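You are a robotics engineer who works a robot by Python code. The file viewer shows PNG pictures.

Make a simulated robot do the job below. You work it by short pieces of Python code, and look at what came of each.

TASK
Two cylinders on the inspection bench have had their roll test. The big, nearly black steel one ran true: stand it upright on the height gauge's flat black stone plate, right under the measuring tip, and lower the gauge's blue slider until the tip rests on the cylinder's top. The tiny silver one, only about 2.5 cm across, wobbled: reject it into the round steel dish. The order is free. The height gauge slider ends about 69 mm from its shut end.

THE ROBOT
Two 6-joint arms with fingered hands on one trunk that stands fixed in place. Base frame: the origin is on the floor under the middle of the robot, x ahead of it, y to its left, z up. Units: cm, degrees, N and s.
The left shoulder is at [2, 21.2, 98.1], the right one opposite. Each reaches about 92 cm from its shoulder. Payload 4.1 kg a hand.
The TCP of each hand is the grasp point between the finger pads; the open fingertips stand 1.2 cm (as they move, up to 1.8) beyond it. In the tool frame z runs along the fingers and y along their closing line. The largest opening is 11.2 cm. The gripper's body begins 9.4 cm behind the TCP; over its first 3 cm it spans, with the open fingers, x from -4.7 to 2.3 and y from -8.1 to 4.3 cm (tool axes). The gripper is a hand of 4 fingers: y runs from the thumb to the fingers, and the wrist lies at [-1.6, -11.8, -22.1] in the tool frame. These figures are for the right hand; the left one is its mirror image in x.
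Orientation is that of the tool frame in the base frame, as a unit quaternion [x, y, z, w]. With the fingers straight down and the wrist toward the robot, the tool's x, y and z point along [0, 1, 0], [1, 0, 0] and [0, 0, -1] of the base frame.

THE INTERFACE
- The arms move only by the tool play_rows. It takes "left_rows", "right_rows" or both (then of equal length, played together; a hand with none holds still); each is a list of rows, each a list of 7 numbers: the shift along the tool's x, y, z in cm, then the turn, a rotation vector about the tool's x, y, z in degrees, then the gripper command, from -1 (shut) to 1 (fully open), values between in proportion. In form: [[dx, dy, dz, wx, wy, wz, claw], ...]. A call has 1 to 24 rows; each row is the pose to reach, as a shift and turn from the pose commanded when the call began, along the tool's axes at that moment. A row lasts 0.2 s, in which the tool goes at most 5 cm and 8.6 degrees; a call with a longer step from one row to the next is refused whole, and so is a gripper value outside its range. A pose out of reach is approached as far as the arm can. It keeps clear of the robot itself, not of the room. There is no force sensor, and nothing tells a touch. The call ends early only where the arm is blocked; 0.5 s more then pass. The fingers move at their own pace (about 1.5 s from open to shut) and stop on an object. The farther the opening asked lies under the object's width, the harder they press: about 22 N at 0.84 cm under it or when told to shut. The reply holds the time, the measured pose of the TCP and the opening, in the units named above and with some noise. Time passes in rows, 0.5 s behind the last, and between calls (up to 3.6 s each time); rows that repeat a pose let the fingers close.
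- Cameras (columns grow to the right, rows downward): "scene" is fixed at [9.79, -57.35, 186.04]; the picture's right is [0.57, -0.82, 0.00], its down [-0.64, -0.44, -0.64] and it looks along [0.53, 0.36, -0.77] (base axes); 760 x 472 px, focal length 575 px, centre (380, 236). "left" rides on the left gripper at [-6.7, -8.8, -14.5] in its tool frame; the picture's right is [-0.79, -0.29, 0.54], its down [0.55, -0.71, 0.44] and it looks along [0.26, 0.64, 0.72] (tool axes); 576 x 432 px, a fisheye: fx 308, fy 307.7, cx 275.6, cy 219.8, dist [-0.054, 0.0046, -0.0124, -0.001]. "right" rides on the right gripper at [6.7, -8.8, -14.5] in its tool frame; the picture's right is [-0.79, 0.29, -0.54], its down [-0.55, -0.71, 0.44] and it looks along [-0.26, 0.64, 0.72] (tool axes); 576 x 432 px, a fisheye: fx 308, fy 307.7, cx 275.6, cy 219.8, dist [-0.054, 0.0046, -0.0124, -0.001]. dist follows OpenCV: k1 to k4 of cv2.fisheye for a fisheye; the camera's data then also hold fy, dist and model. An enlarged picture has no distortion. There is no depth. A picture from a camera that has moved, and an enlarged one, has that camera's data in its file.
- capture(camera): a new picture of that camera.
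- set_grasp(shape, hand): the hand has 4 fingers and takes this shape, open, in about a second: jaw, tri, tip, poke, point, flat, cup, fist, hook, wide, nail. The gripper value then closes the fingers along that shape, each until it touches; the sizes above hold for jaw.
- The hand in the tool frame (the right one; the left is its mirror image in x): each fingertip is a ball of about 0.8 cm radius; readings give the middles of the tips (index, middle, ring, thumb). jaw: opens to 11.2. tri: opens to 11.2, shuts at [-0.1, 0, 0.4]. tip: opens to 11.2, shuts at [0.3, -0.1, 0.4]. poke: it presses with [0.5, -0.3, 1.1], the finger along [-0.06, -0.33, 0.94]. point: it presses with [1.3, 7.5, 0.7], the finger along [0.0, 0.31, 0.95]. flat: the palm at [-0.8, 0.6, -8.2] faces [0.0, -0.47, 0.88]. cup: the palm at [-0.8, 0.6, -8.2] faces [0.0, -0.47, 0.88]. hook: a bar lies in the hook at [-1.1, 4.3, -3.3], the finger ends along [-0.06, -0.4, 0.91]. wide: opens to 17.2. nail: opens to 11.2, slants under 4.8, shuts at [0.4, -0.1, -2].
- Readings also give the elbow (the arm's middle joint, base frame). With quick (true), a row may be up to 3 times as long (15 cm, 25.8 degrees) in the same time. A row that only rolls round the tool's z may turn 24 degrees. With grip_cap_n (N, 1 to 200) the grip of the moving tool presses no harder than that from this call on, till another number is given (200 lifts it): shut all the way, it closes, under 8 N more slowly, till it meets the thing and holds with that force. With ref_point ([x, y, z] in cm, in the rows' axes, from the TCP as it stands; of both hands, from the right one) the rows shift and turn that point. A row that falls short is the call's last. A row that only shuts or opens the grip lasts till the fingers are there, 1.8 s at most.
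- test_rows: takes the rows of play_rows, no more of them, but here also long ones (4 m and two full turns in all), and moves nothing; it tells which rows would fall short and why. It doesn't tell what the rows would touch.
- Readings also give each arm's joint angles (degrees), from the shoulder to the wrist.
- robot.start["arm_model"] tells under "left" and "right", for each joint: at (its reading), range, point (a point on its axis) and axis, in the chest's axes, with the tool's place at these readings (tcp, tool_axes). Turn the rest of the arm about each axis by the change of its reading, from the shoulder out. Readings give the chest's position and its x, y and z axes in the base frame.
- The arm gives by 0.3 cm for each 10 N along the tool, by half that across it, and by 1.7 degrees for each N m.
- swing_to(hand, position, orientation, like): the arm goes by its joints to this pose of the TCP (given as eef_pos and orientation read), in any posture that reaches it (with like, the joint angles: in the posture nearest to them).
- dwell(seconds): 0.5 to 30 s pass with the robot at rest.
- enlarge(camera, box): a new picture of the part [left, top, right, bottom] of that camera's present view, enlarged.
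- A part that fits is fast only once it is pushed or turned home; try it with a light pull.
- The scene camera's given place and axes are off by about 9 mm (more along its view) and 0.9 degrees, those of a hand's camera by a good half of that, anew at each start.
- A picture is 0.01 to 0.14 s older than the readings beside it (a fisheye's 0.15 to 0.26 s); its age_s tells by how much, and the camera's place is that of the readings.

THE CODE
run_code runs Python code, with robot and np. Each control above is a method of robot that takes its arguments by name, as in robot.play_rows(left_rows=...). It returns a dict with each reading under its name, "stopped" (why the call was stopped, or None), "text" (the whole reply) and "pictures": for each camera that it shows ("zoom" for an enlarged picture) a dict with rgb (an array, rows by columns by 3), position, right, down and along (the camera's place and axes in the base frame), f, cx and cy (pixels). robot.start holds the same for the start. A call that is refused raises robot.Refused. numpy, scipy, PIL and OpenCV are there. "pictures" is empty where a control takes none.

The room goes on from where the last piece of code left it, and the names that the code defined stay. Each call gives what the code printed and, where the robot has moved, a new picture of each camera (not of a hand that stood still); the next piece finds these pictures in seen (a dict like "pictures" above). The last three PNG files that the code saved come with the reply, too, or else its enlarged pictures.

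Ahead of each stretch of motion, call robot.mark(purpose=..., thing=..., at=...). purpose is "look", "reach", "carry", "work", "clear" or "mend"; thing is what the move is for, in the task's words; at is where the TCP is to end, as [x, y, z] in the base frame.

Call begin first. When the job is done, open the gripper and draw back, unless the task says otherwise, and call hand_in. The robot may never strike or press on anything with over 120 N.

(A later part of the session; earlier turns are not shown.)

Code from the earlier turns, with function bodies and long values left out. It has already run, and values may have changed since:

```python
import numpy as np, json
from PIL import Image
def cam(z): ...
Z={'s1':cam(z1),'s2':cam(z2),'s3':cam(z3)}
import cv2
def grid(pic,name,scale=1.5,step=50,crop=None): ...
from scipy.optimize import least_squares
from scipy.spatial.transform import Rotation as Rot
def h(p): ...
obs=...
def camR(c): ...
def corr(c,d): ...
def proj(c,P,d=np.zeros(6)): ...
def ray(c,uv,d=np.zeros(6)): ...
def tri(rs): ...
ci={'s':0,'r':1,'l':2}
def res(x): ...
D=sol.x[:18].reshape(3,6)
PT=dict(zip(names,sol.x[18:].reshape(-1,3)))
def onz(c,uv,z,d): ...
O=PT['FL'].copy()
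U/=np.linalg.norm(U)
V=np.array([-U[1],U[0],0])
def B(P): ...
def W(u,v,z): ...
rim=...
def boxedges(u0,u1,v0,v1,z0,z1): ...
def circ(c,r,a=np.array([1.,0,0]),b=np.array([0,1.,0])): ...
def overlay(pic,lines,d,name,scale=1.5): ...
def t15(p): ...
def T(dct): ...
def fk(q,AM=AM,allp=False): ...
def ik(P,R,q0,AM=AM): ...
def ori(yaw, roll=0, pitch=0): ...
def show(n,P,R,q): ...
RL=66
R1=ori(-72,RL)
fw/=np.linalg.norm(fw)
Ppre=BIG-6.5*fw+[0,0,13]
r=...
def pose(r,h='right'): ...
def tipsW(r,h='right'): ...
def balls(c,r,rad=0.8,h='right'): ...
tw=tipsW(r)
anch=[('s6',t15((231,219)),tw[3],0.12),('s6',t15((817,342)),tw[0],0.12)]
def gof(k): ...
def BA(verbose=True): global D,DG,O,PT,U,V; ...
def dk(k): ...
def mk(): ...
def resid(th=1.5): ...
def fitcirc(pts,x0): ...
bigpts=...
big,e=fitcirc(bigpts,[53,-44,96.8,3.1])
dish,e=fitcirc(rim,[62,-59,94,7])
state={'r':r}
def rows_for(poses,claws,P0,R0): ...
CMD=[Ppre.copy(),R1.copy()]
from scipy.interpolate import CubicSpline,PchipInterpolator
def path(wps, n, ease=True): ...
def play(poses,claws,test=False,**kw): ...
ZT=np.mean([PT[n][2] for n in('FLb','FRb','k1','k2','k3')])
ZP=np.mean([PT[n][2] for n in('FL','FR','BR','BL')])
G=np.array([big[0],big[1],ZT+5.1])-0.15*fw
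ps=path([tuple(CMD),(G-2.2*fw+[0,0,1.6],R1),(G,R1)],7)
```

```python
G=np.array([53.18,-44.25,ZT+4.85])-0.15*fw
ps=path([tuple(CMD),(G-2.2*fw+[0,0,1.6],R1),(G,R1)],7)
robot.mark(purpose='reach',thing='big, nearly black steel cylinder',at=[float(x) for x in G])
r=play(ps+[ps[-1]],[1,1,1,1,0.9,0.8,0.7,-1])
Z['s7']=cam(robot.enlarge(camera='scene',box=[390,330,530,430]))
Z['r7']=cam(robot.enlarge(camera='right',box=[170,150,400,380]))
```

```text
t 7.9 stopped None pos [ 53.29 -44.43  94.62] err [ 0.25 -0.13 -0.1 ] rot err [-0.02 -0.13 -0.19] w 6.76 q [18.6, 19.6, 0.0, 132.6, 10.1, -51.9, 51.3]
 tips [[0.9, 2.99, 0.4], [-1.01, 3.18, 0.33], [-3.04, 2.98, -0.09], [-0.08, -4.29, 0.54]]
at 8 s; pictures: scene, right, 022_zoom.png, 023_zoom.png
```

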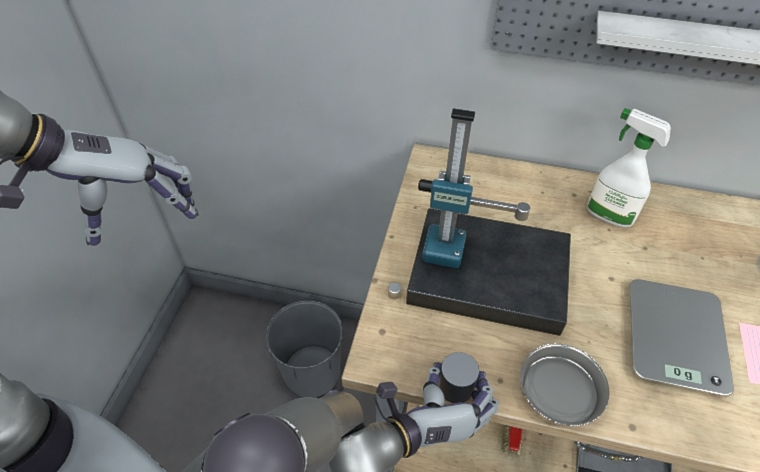

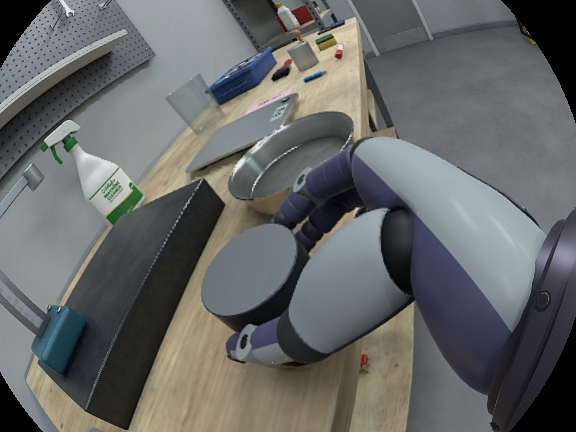

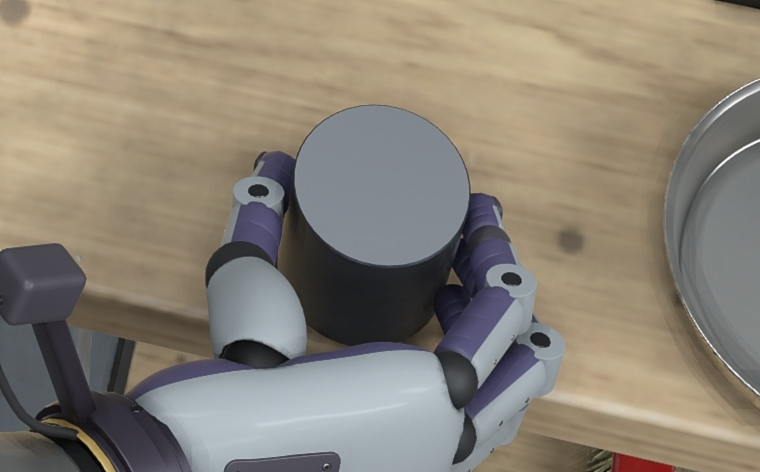

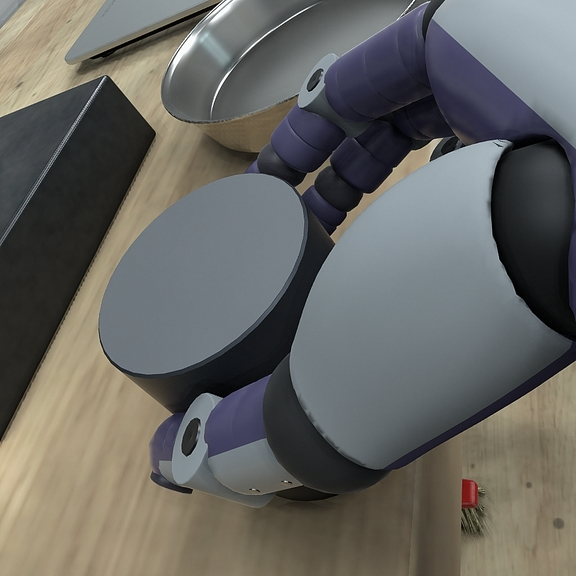

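```python
rg=r
TIPXY=np.array([PT['tiptop'][0],PT['tiptop'][1],ZP])
dirn=(TIPXY-G)*[1,1,0];dirn/=np.linalg.norm(dirn)
P1=G+5*dirn+[0,0,7.8]
robot.mark(purpose='carry',thing='big, nearly black steel cylinder',at=[float(x) for x in TIPXY+[0,0,4.85]])
ps=path([tuple(CMD),(G+0.3*dirn+[0,0,3],R1),(P1,ori(-72.5,RL))],8)
r=play(ps,-1)
Z['s8']=cam(robot.enlarge(camera='scene',box=[390,290,550,410]))
Z['r8']=cam(robot.enlarge(camera='right',box=[170,150,400,380]))
Z['r9']=cam(robot.enlarge(camera='right',box=[20,150,300,432]))
```

```text
t 10.0 stopped None pos [ 57.95 -43.44 102.58] err [-0.02  0.01  0.06] rot err [ 0.3   0.08 -0.02] w 0.03 q [11.3, 14.3, 0.0, 116.8, 28.7, -33.4, 34.7]
 tips [[0.57, 0.36, 0.49], [-1.08, 0.46, 0.43], [-3.04, 1.74, -0.04], [0.01, -1.11, 0.28]]
at 10 s; pictures: scene, right, 026_zoom.png, 027_zoom.png, 028_zoom.png
```

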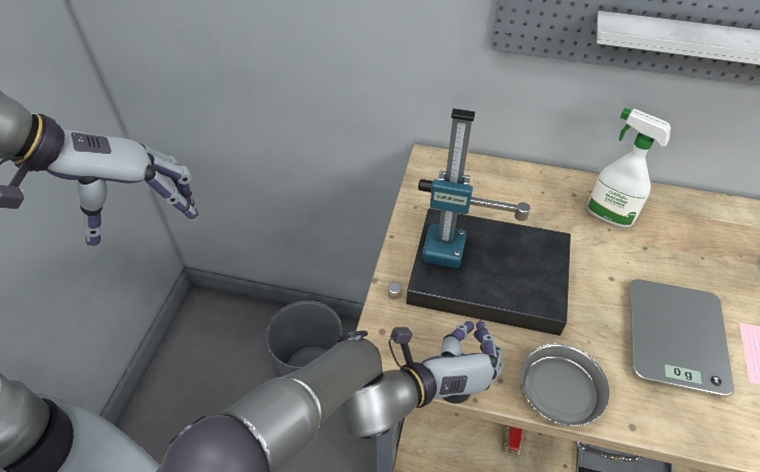

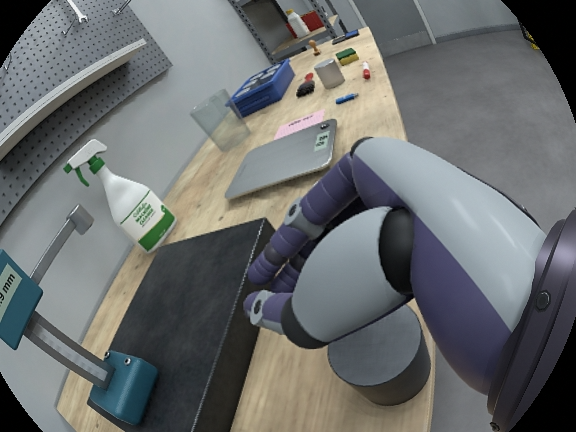

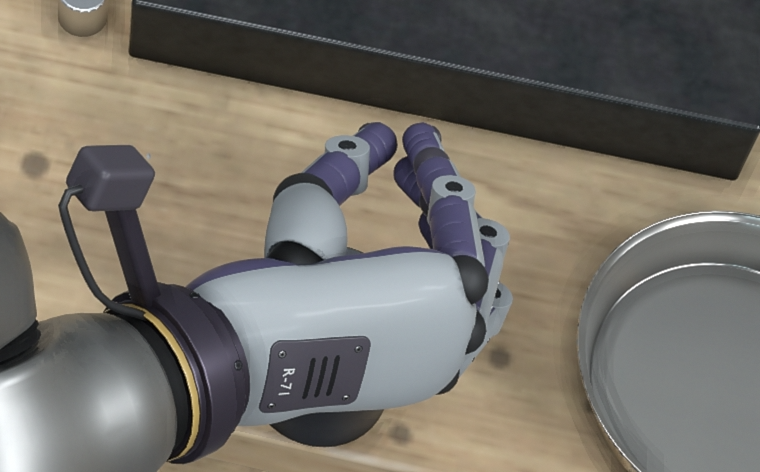

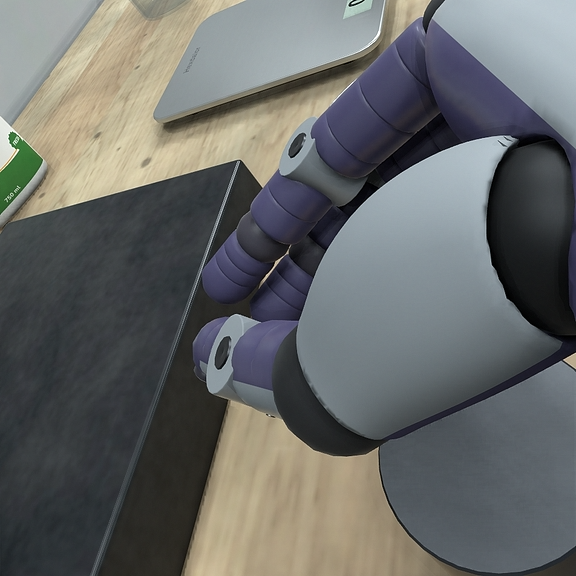

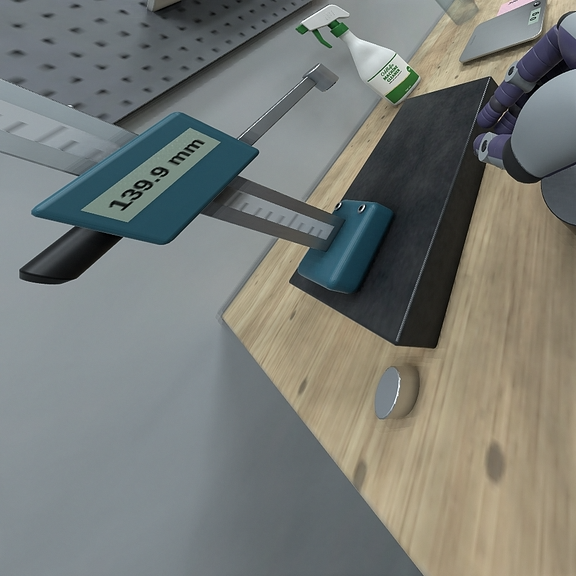

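```python
rl_=r
def intool(k,uv,rr,x):
    p,R=pose(rr);o,v=ray(Z[k],uv,dk(k));o=R.T@(o-p);v=R.T@v;return o+v*(x-o[0])/v[0]
rpre={'right_eef_pos':[46.76,-45.25,104.01],'right_orientation':[0.828,0.129,0.539,-0.086]}
print('open')
for n,uv,x in [('iMCP',(625,600),1.2),('iPIP',(729,427),2.2),('iDIP',(790,375),1.2),('itip',(817,340),1.2),('tbase',(275,565),0),('tMCP',(258,390),0),('tIP',(242,258),1),('ttip',(231,219),0),('t inner',(368,500),0),('t inner2',(350,430),0),('web',(370,565),1.2),('web2',(500,537),1.2),('mPIP',(818,565),0)]:
    print(n,intool('s6',t15(uv),rpre,x))
print('on cylinder')
for n,uv,x in [('iMCP',(455,378),1.2),('iPIP',(511,279),2.2),('iDIP',(487,240),1.0),('itip',(481,213),0.9),('tMCP',(237,268),0),('tIP',(258,191),1),('ttip',(275,171),0),('t inner',(305,320),0),('mPIP',(541,340),0)]:
    print(n,intool('s7',uv,rg,x))
print('shut')
for n,uv,x in [('iMCP',(470,278),1.2),('iPIP',(454,187),2.0),('iDIP',(431,163),0.8),('itip',(421,141),0.6),('tMCP',(299,198),0),('tIP',(347,145),1),('ttip',(377,141),0),('t inner',(346,235),0),('mPIP',(488,231),0)]:
    print(n,intool('s8',uv,rl_,x))
def fitc2(pts,z,x0,rad=3.1):
    def r_(x): return [np.hypot(*(onz(Z[k],uv,z,dk(k))[:2]-x))-rad for k,L in pts.items() for uv in L]
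    s=least_squares(r_,x0); return s.x,s.fun
print('gripped top',fitc2({'s7':[(294,180),(374,105),(470,195),(390,266),(315,128),(445,135),(450,245),(320,240)]},96.8,[53,-44]))
print('gripped top r7',fitc2({'r7':[(99,315),(150,375),(250,325),(304,225),(260,174),(160,212)]},96.8,[53,-44]))
print('now top',fitc2({'r8':[(379,462),(390,505),(430,548),(490,573),(545,570)]},96.8,[53,-44]))
print('now bottom',fitc2({'s8':[(272,424),(295,441),(325,446),(360,436),(382,411)]},ZT,[53,-44],3.14))
Z['r10']=cam(robot.enlarge(camera='right',box=[300,280,460,420]))
Z['l4']=cam(robot.enlarge(camera='left',box=[340,50,480,190]))
```

```text
open
iMCP [ 1.2   3.41 -8.82]
iPIP [ 2.2   4.74 -4.33]
iDIP [ 1.2   5.88 -1.11]
itip [1.2  6.33 0.21]
tbase [ 0.   -3.32 -9.39]
tMCP [ 0.   -4.69 -4.75]
tIP [ 1.   -5.79 -2.09]
ttip [ 0.   -6.39  0.2 ]
t inner [ 0.   -1.91 -6.92]
t inner2 [ 0.   -2.64 -5.12]
web [ 1.2  -1.5  -9.88]
web2 [ 1.2   0.8  -8.13]
mPIP [-0.    7.11 -5.06]
on cylinder
iMCP [ 1.2   3.33 -8.72]
iPIP [ 2.2   4.53 -4.31]
iDIP [ 1.    3.58 -1.19]
itip [0.9  3.21 0.29]
tMCP [ 0.   -4.66 -5.11]
tIP [ 1.   -4.67 -2.01]
ttip [ 0.   -4.35  0.55]
t inner [ 0.   -1.93 -6.7 ]
mPIP [ 0.    6.05 -4.36]
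shut
iMCP [ 1.2   3.44 -8.51]
iPIP [ 2.    2.16 -4.1 ]
iDIP [ 0.8   1.14 -1.18]
itip [0.6  0.56 0.48]
tMCP [ 0.   -3.7  -4.89]
tIP [ 1.   -2.37 -1.81]
ttip [ 0.   -1.21  0.49]
t inner [ 0.   -1.51 -6.42]
mPIP [ 0.    3.95 -3.61]
gripped top (array([ 53.06, -44.02]), array([0.05, 0.06, 0.05, 0.  , 0.06, 0.05, 0.1 , 0.09]))
gripped top r7 (array([ 53.29, -44.02]), array([ 0.  ,  0.05,  0.02,  0.05, -0.  ,  0.08]))
now top (array([ 53.06, -43.66]), array([ 0.05,  0.03, -0.08, -0.03,  0.08]))
now bottom (array([ 52.89, -43.76]), array([-0.05,  0.04,  0.  , -0.  , -0.02]))
at 10 s; pictures: 030_zoom.png, 031_zoom.png
```

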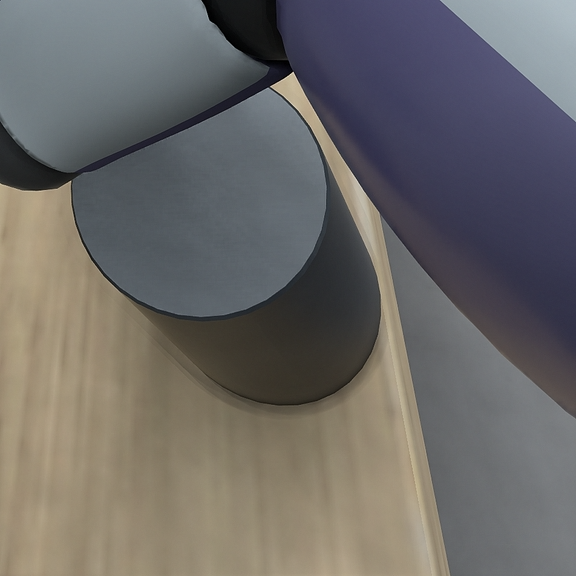

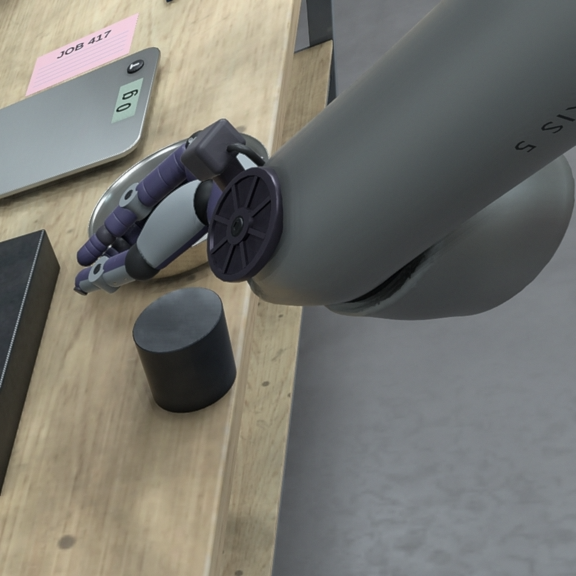

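```python
RL=83
R2=ori(-72,RL);yv=R2[:,1]
C=np.array([53.05,-43.72,0])
G2=C+3.45*fw-0.25*yv;G2[2]=ZT+4.85
q=np.array(r['right_joint angles'])
for P,R in((G2,R2),(G2+[0,0,7],R2),(TIPXY+3.45*fw+[0,0,6.5],ori(-72,RL)),(TIPXY+3.45*fw+[0,0,4.85],ori(-72,RL))):
    q=show('',P,R,q)
A1=C+1.4*fw;A1[2]=102.4
A2=C+1.6*fw;A2[2]=96.6
ps=path([tuple(CMD),(A1,ori(-72,80))],6)
ps+=path([ps[-1],(A2,R2),(G2,R2)],8)
print(G2,play(ps,1,test=True))
# thumb joints: triangulate in the tool frame from scene (open hand) and hand camera
def toolray(k,uv,rr):
    p,R=pose(rr);o,v=ray(Z[k],uv,dk(k));return R.T@(o-p),R.T@v
print('tIP side',tri([toolray('s6',t15((242,258)),rpre),toolray('r5',h((900,513)),rpre)]))
print('tMCP',tri([toolray('s6',t15((260,400)),rpre),toolray('r5',h((1085,435)),rpre)]))
```

```text
[ 18.74  31.64   0.   133.29   1.25 -76.13  66.55] err0.00 elbow [ 23.42 -38.23 123.59] wrist [ 31.52 -38.03  95.77] z [ 0.94  0.31 -0.12]
 [ 14.76  20.48   0.   131.73   5.79 -63.53  64.18] err0.00 elbow [ 17.89 -36.65 128.23] wrist [ 31.52 -38.03 102.77] z [ 0.94  0.31 -0.12]
 [  5.59  50.8    0.    66.53  28.14 -31.7   42.1 ] err0.00 elbow [ 33.   -31.15 116.51] wrist [ 57.58 -34.39 102.24] z [ 0.94  0.31 -0.12]
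 [  6.04  52.19   0.    67.41  25.77 -33.54  44.66] err0.00 elbow [ 33.46 -31.16 115.69] wrist [ 57.58 -34.39 100.59] z [ 0.94  0.31 -0.12]
[ 56.25 -42.42  94.72] every row is in reach
right fingertips at the last pose, as now bent (base frame): [[56.9, -42.6, 95.3], [56.6, -42.7, 93.6], [56.4, -44.1, 91.7], [56.2, -41.2, 94.7]]
tIP side [ 1.18 -5.74 -2.34]
tMCP [ 0.34 -4.54 -5.49]
at 10 s; pictures: scene
```

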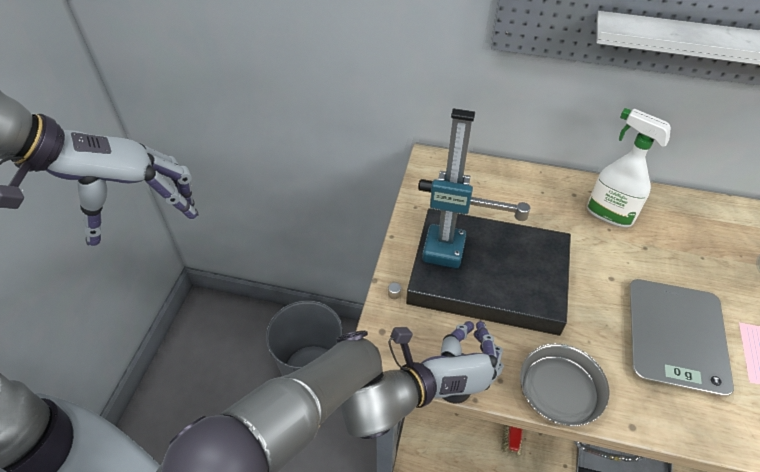

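```python
robot.mark(purpose='mend',thing='big, nearly black steel cylinder',at=[float(x) for x in G2])
r=play(ps,1)
Z['s9']=cam(robot.enlarge(camera='scene',box=[400,325,530,425]))
Z['r11']=cam(robot.enlarge(camera='right',box=[200,150,430,380]))
Z['l5']=cam(robot.enlarge(camera='left',box=[360,70,450,160]))
```

```text
t 13.3 stopped None pos [ 56.37 -42.45  94.56] err [ 0.12 -0.03 -0.16] rot err [-0.05  0.05 -0.06] w 10.71 q [18.6, 31.6, 0.0, 133.1, 1.4, -75.8, 66.4]
 tips [[1.25, 6.31, 0.44], [-1.1, 6.41, 0.51], [-3.37, 6.34, 0.03], [-0.08, -6.39, 0.19]]
at 13 s; pictures: scene, right, 035_zoom.png, 036_zoom.png, 037_zoom.png
```

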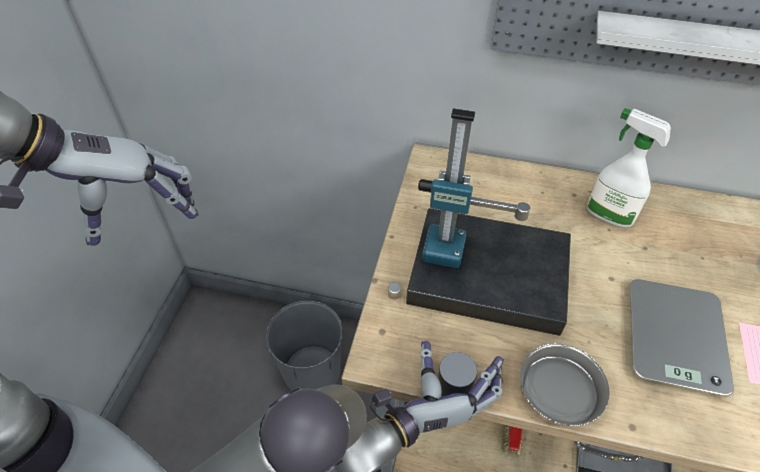

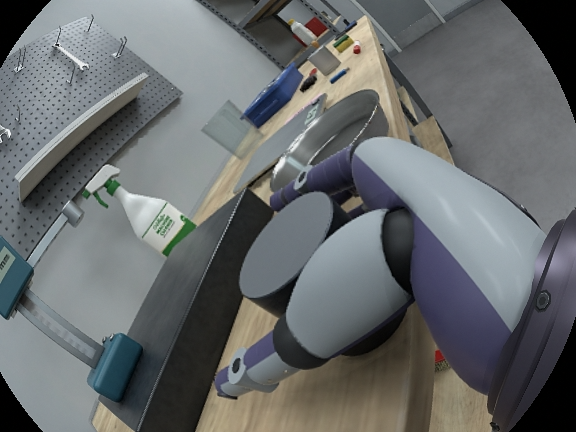

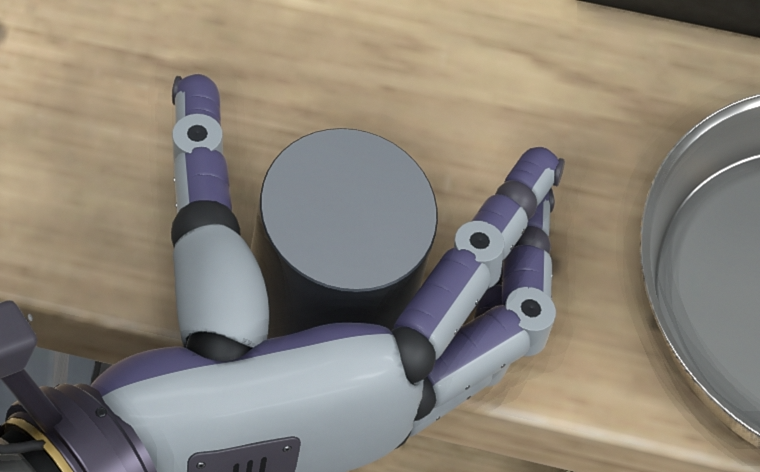

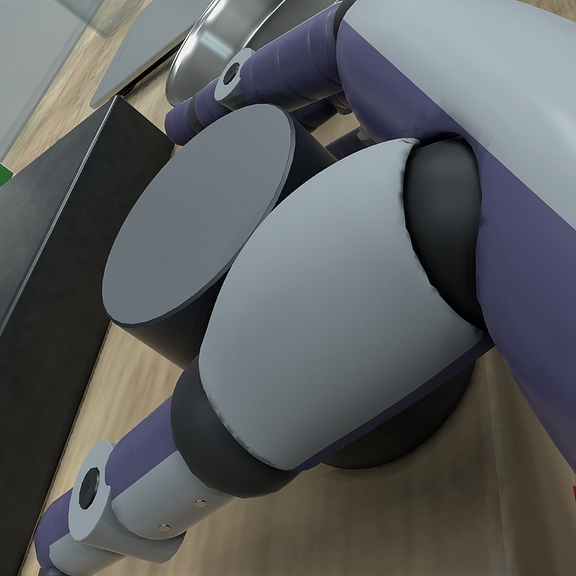

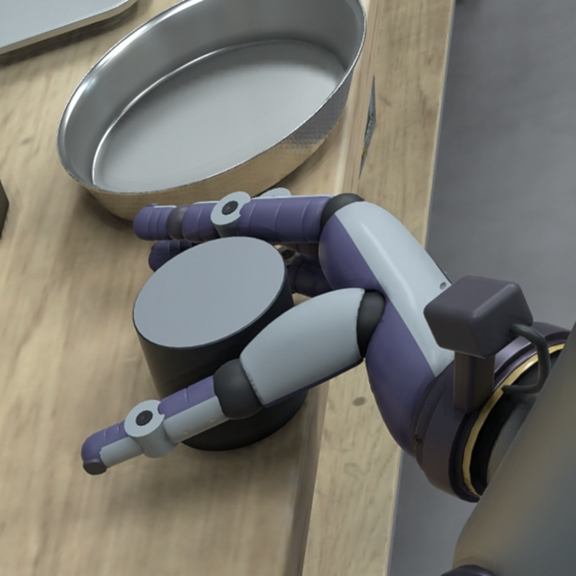

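```python
robot.mark(purpose='reach',thing='big, nearly black steel cylinder',at=[float(x) for x in G2])
r=play([(G2,R2)],-1,grip_cap_n=200)
print(r['text'])
Z['s10']=cam(robot.enlarge(camera='scene',box=[400,325,530,425]))
Z['r12']=cam(robot.enlarge(camera='right',box=[200,150,430,380]))
Z['l6']=cam(robot.enlarge(camera='left',box=[360,70,450,160]))
```

```text
t 16.6 stopped None pos [ 56.39 -42.5   94.57] err [ 0.14 -0.08 -0.15] rot err [-0.05  0.05 -0.06] w 3.27 q [18.7, 31.6, 0.0, 133.1, 1.3, -75.8, 66.5]
 tips [[0.81, 2.63, 0.56], [-1.14, 1.67, 0.52], [-3.15, 2.65, 0.1], [0.01, -2.95, 0.3]]
time: 16.6
left_eef_pos: [31.93, -3.1, 127.62]
left_orientation: [0.857, 0.515, 0.0, 0.0]
left_gripper_width: 11.17
left_shape: jaw
left_fingertips: [[-1.32, 6.28, 0.39], [1.11, 6.46, 0.35], [3.4, 6.37, -0.05], [0.06, -6.37, 0.24]]
left_joint angles: [-67.0, 11.7, 0.0, 77.9, -30.1, 78.8, 36.1]
left_elbow: [6.51, 23.79, 135.2]
right_eef_pos: [56.39, -42.5, 94.57]
right_orientation: [0.74, 0.117, 0.654, -0.103]
right_gripper_width: 3.27
right_shape: jaw
right_fingertips: [[0.81, 2.63, 0.56], [-1.14, 1.67, 0.52], [-3.15, 2.65, 0.1], [0.01, -2.95, 0.3]]
right_joint angles: [18.7, 31.6, 0.0, 133.1, 1.3, -75.8, 66.5]
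right_elbow: [23.28, -38.31, 123.79]
right joints allow a turn about the tool's z of: [60.0, -260.0]
chest position: [0.02, 0.09, 98.11]
chest axes: [[1.0, 0.0, -0.0001], [0.0, 1.0, 0.0001], [0.0001, -0.0001, 1.0]]
at 17 s; pictures: scene, right, 040_zoom.png, 041_zoom.png, 042_zoom.png
```

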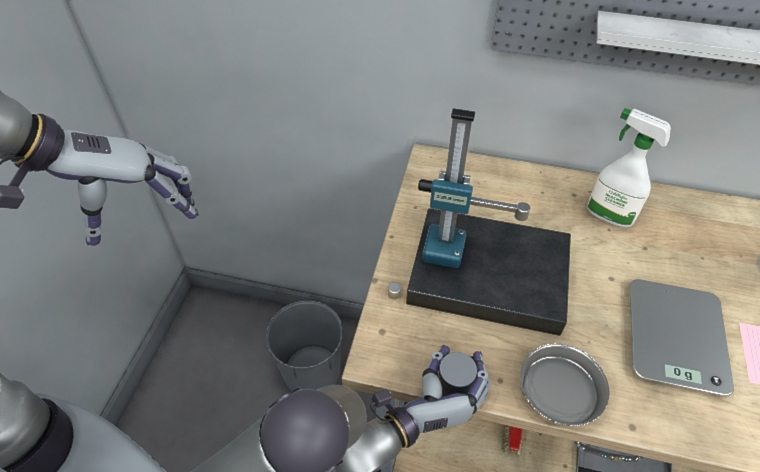

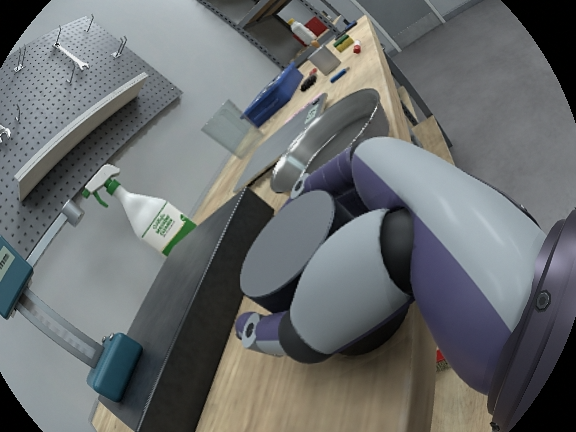

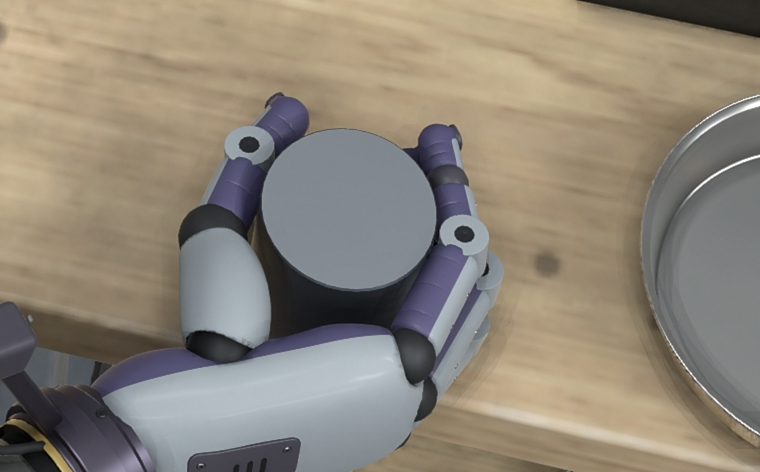

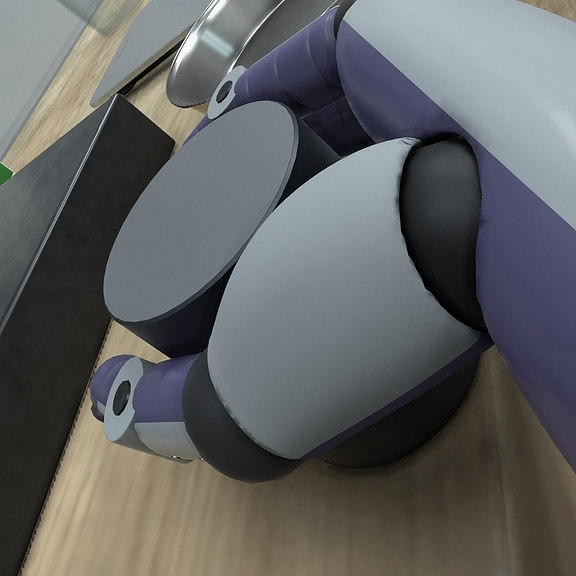

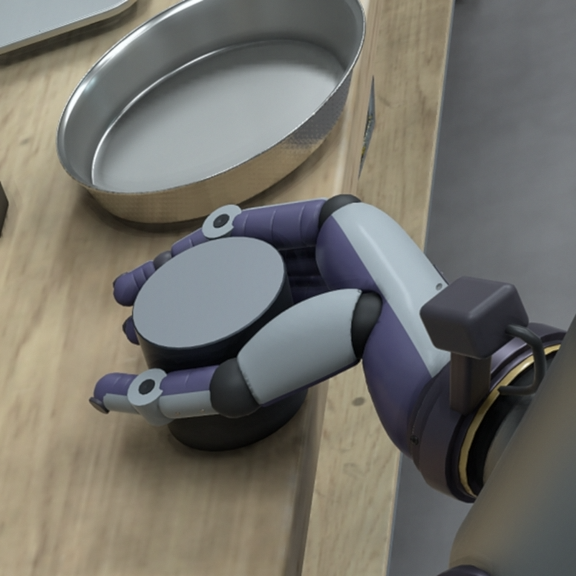

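```python
rg2=r
robot.mark(purpose='carry',thing='big, nearly black steel cylinder',at=[float(x) for x in TIPXY+3.45*fw+[0,0,4.85]])
ps=path([tuple(CMD),(G2+[0,0,1.6]+0.3*fw,R2)],5)
r=play(ps,-1)
Z['s11']=cam(robot.enlarge(camera='scene',box=[400,325,530,425]))
Z['r13']=cam(robot.enlarge(camera='right',box=[200,150,430,380]))
Z['l7']=cam(robot.enlarge(camera='left',box=[360,70,450,160]))
```

```text
t 18.1 stopped None pos [ 56.58 -42.14  96.3 ] err [ 0.04  0.18 -0.02] rot err [ 0.02 -0.43 -0.06] w 3.18 q [17.6, 29.5, 0.0, 132.9, 2.3, -74.0, 66.4]
 tips [[0.83, 1.96, 0.28], [-1.11, 1.47, 0.3], [-2.96, 2.31, -0.02], [-0.3, -2.18, 0.11]]
at 18 s; pictures: scene, right, 045_zoom.png, 046_zoom.png, 047_zoom.png
```

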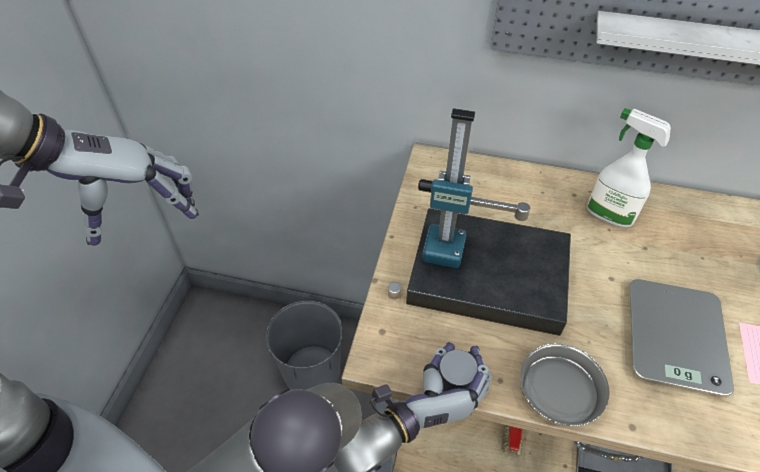

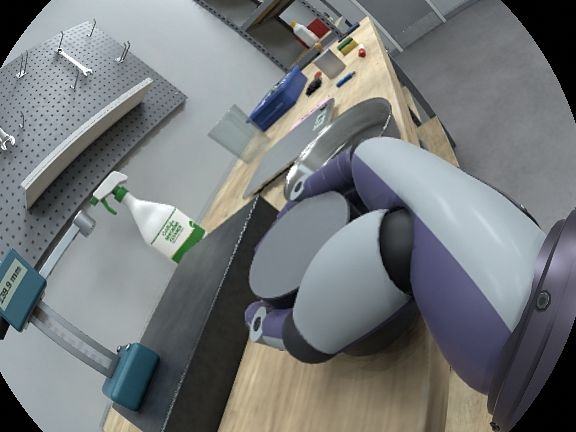

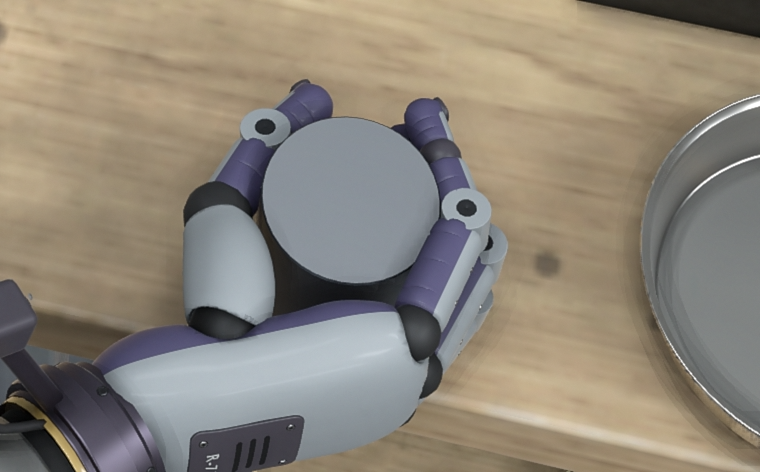

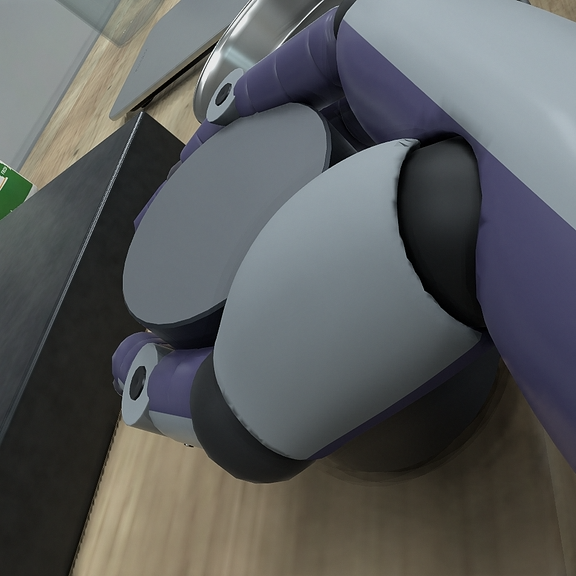

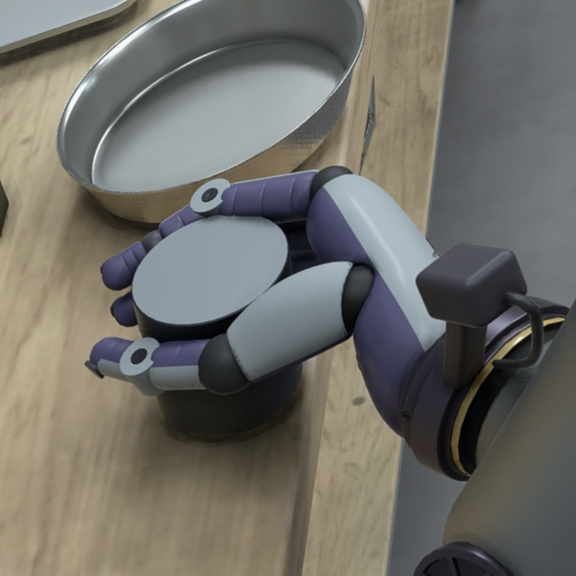

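```python
def fitcyl(pts,x0,rad=3.12):
    # top-face centre and tilt from rim pixels
    def r_(x):
        n=np.array([x[3],x[4],1]);n/=np.linalg.norm(n);o=[]
        for k,L in pts.items():
            for uv in L:
                p,v=ray(Z[k],uv,dk(k));P=p+v*((x[:3]-p)@n)/(v@n);o.append(np.linalg.norm(P-x[:3])-rad)
        return np.r_[o,0.05*x[3:]]
    s=least_squares(r_,x0);return s.x,np.abs(s.fun).max()
a,e=fitcyl({'s10':[(262,200),(342,128),(436,212),(355,290),(285,148),(412,158),(415,268),(290,262)],
 'r12':[(104,285),(135,321),(200,292),(280,195),(298,135),(265,100),(170,160),(125,225)],
 'l6':[(133,312),(165,345),(250,318),(285,268),(240,236),(170,258)]},[53,-43.7,96.8,0,0]);print('before',a,e,np.degrees(a[3:]))
b,e=fitcyl({'s11':[(262,195),(345,117),(439,200),(357,283),(285,139),(415,145),(300,263)],
 'r13':[(123,290),(160,327),(215,312),(331,140),(290,103),(215,132),(160,190)],
 'l7':[(132,288),(165,323),(240,305),(288,246),(245,216),(165,238)]},[53,-43.7,97.8,0,0]);print('lifted',b,e,np.degrees(b[3:]))
Z['r14']=cam(robot.enlarge(camera='right',box=[200,150,430,380]))
Z['l8']=cam(robot.enlarge(camera='left',box=[375,100,435,160]))
c=robot.capture(camera='right');print(c['text'])
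```

```text
before [ 52.89 -43.71  96.84  -0.    -0.01] 0.09664187695182891 [-0.04 -0.65]
lifted [ 52.64 -43.79  98.02  -0.06  -0.01] 0.23299138490655702 [-3.46 -0.81]
taken
at 18 s; pictures: 049_zoom.png, 050_zoom.png
```

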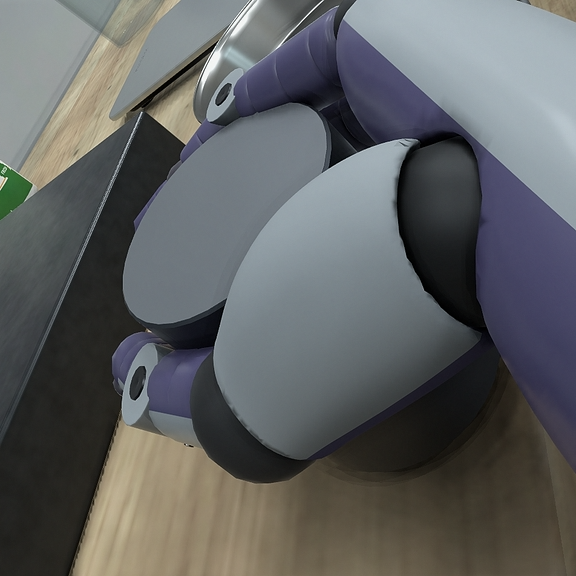

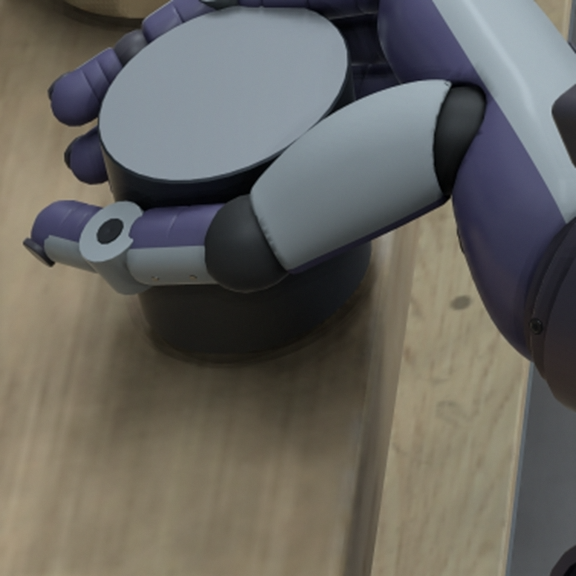

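```python
r=robot.dwell(seconds=1.0);print(r['time'],r['right_eef_pos'],r['right_gripper_width'],r['right_fingertips'])
Z['r15']=cam(robot.enlarge(camera='right',box=[200,150,430,380]))
Z['l9']=cam(robot.enlarge(camera='left',box=[375,100,435,160]))
def flow(a,b,pts):
    g=lambda k:cv2.cvtColor(Z[k]['rgb'],cv2.COLOR_RGB2GRAY)
    p=np.float32(pts).reshape(-1,1,2);q,st,_=cv2.calcOpticalFlowPyrLK(g(a),g(b),p,None,winSize=(41,41));return (q-p).reshape(-1,2)
print(flow('r14','r15',[(135,315),(325,120),(130,370)]))
Image.fromarray(np.hstack([Z['r14']['rgb'],Z['r15']['rgb']])).save('a.png')
Image.fromarray(np.hstack([Z['l8']['rgb'],Z['l9']['rgb']])).save('b.png')
```

```text
19.1 [56.58, -42.18, 96.27] 3.12 [[0.83, 1.96, 0.28], [-1.11, 1.47, 0.3], [-3.13, 2.39, 0.06], [-0.3, -2.18, 0.11]]
[[1.71 1.42]
 [1.34 0.58]
 [3.79 1.22]]
at 19 s; pictures: scene, a.png, b.png
```

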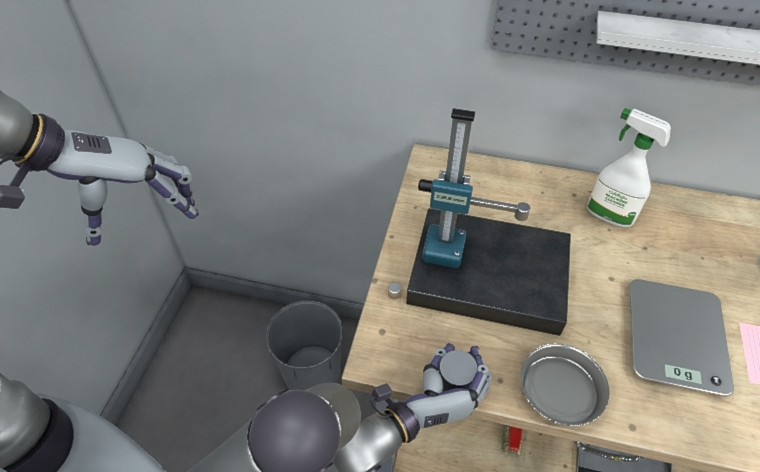

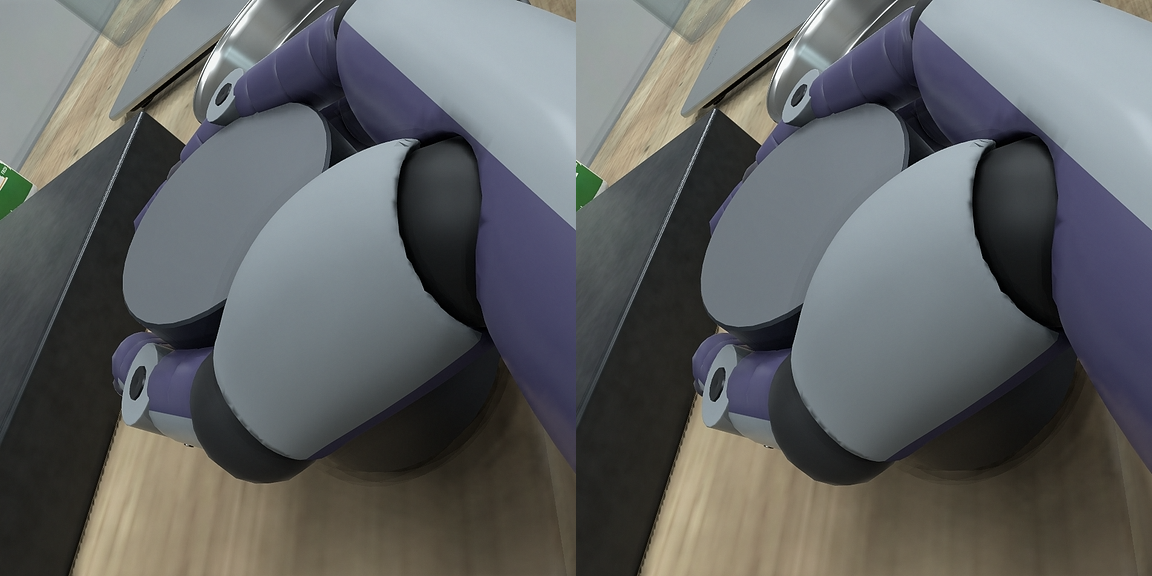

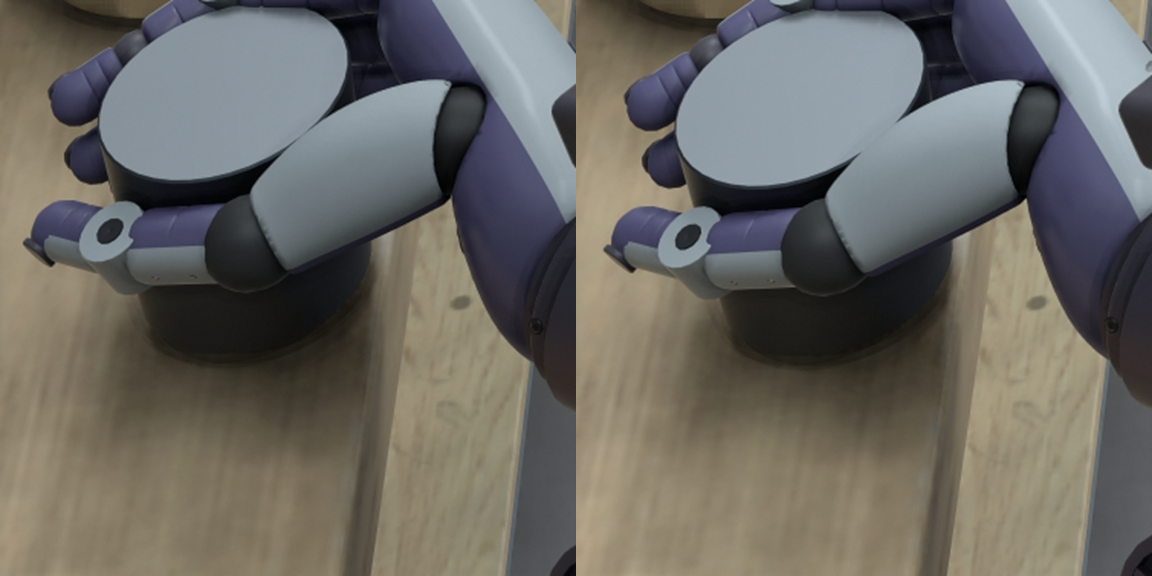

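```python
p,R=pose(r)
ctool=R.T@(np.array([52.75,-43.8,97.9])-p);print('top centre in tool',ctool)
R3=ori(-72,80.5)
def tcp_for(top,R): return np.asarray(top)-R@ctool
H=tcp_for(TIPXY+[0,0,6.92+1.6],R3);print(H)
P=CMD[0];d=(H-P)*[1,1,0];d/=np.linalg.norm(d)
wps=[tuple(CMD),(P+1.2*d+[0,0,3.4],ori(-72,82.3)),(np.r_[(P+6*d)[:2],H[2]+0.6],ori(-72,81)),(H-8*d+[0,0,0.6],R3),(H,R3)]
ps=path(wps,20)
print(np.round([np.linalg.norm(ps[i+1][0]-ps[i][0]) for i in range(19)],2))
t=play(ps,-1,test=True);print(t)
if t.startswith('every row'):
    robot.mark(purpose='carry',thing='big, nearly black steel cylinder',at=[float(x) for x in H-[0,0,1.6]])
    r=play(ps,-1)
    Z['s12']=cam(robot.enlarge(camera='scene',box=[430,190,570,310]))
    Z['r16']=cam(robot.enlarge(camera='right',box=[100,100,430,400]))
    Z['l10']=cam(robot.enlarge(camera='left',box=[255,55,365,165]))
```

```text
top centre in tool [ 1.11  0.36 -4.31]
[ 82.8  -38.25 101.39]
[0.96 1.1  1.09 1.43 1.83 1.88 1.83 1.95 2.03 2.05 2.02 1.93 1.8  1.66 1.49 1.3  1.09 0.87 0.64]
every row is in reach
right fingertips at the last pose, as now bent (base frame): [[83.8, -39.9, 102.1], [83.4, -39.6, 100.3], [83.1, -40.7, 98.3], [82.2, -36.1, 101.1]]
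t 24.2 stopped None pos [ 82.65 -38.11 101.35] err [-0.15  0.14 -0.04] rot err [-0.05  0.02  0.05] w 3.14 q [5.0, 50.5, 0.0, 63.9, 35.1, -28.2, 33.9]
 tips [[0.83, 1.96, 0.28], [-1.11, 1.47, 0.3], [-3.13, 2.39, 0.06], [-0.46, -2.3, 0.06]]
at 24 s; pictures: scene, right, 058_zoom.png, 059_zoom.png, 060_zoom.png
```

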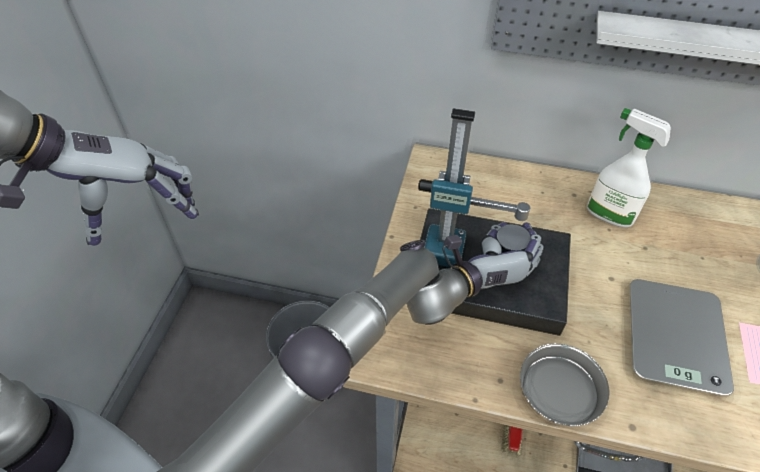

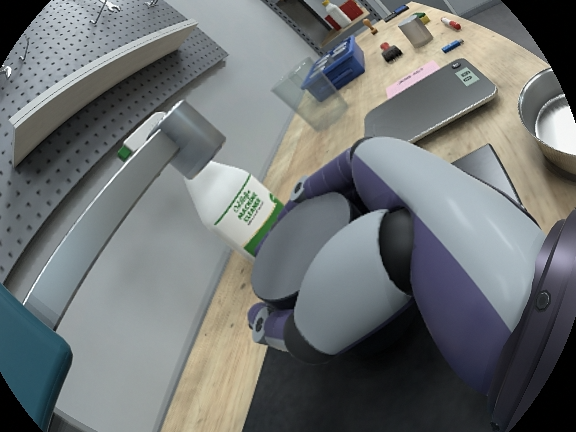

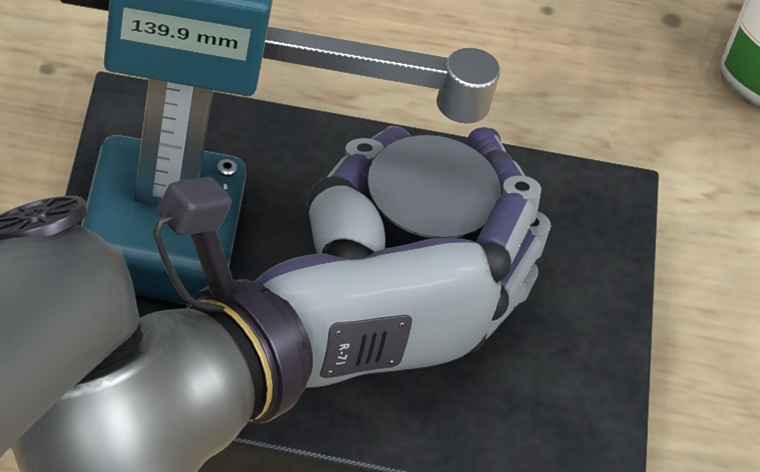

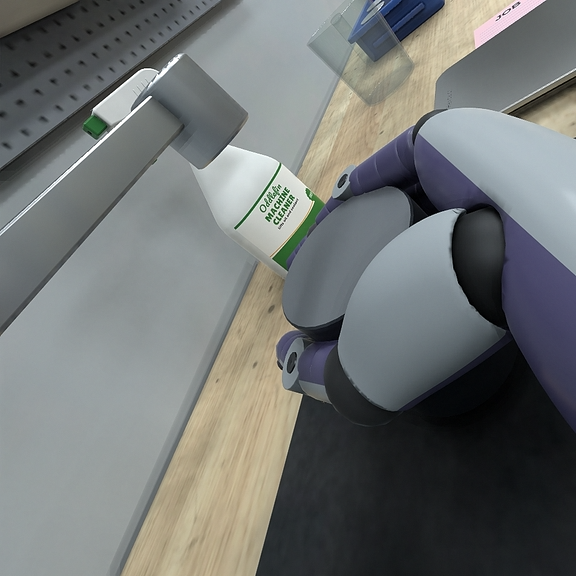

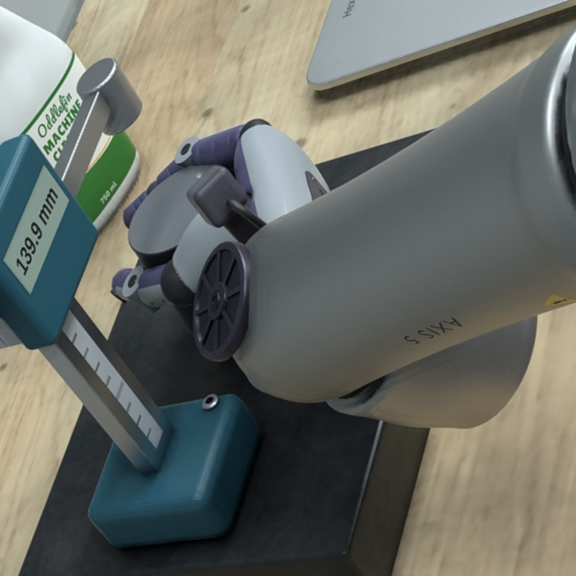

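```python
Z['s13']=cam(robot.enlarge(camera='scene',box=[478,198,558,262]))
Z['r17']=cam(robot.enlarge(camera='right',box=[140,80,380,320]))
p,R=pose(r);top=p+R@ctool;print(top,PT['tiptop'])
L=[circ(top,3.12),circ(PT['tiptop'],1.2),circ([*PT['tiptop'][:2],ZP+13.99],1.2)]
overlay(Z['s13'],L,dk('s13'),'a.png',1.5);overlay(Z['r17'],L,dk('r17'),'b.png',2)
```

```text
[ 78.89 -39.71 103.16] [ 79.04 -39.85 111.46]
at 24 s; pictures: a.png, b.png
```

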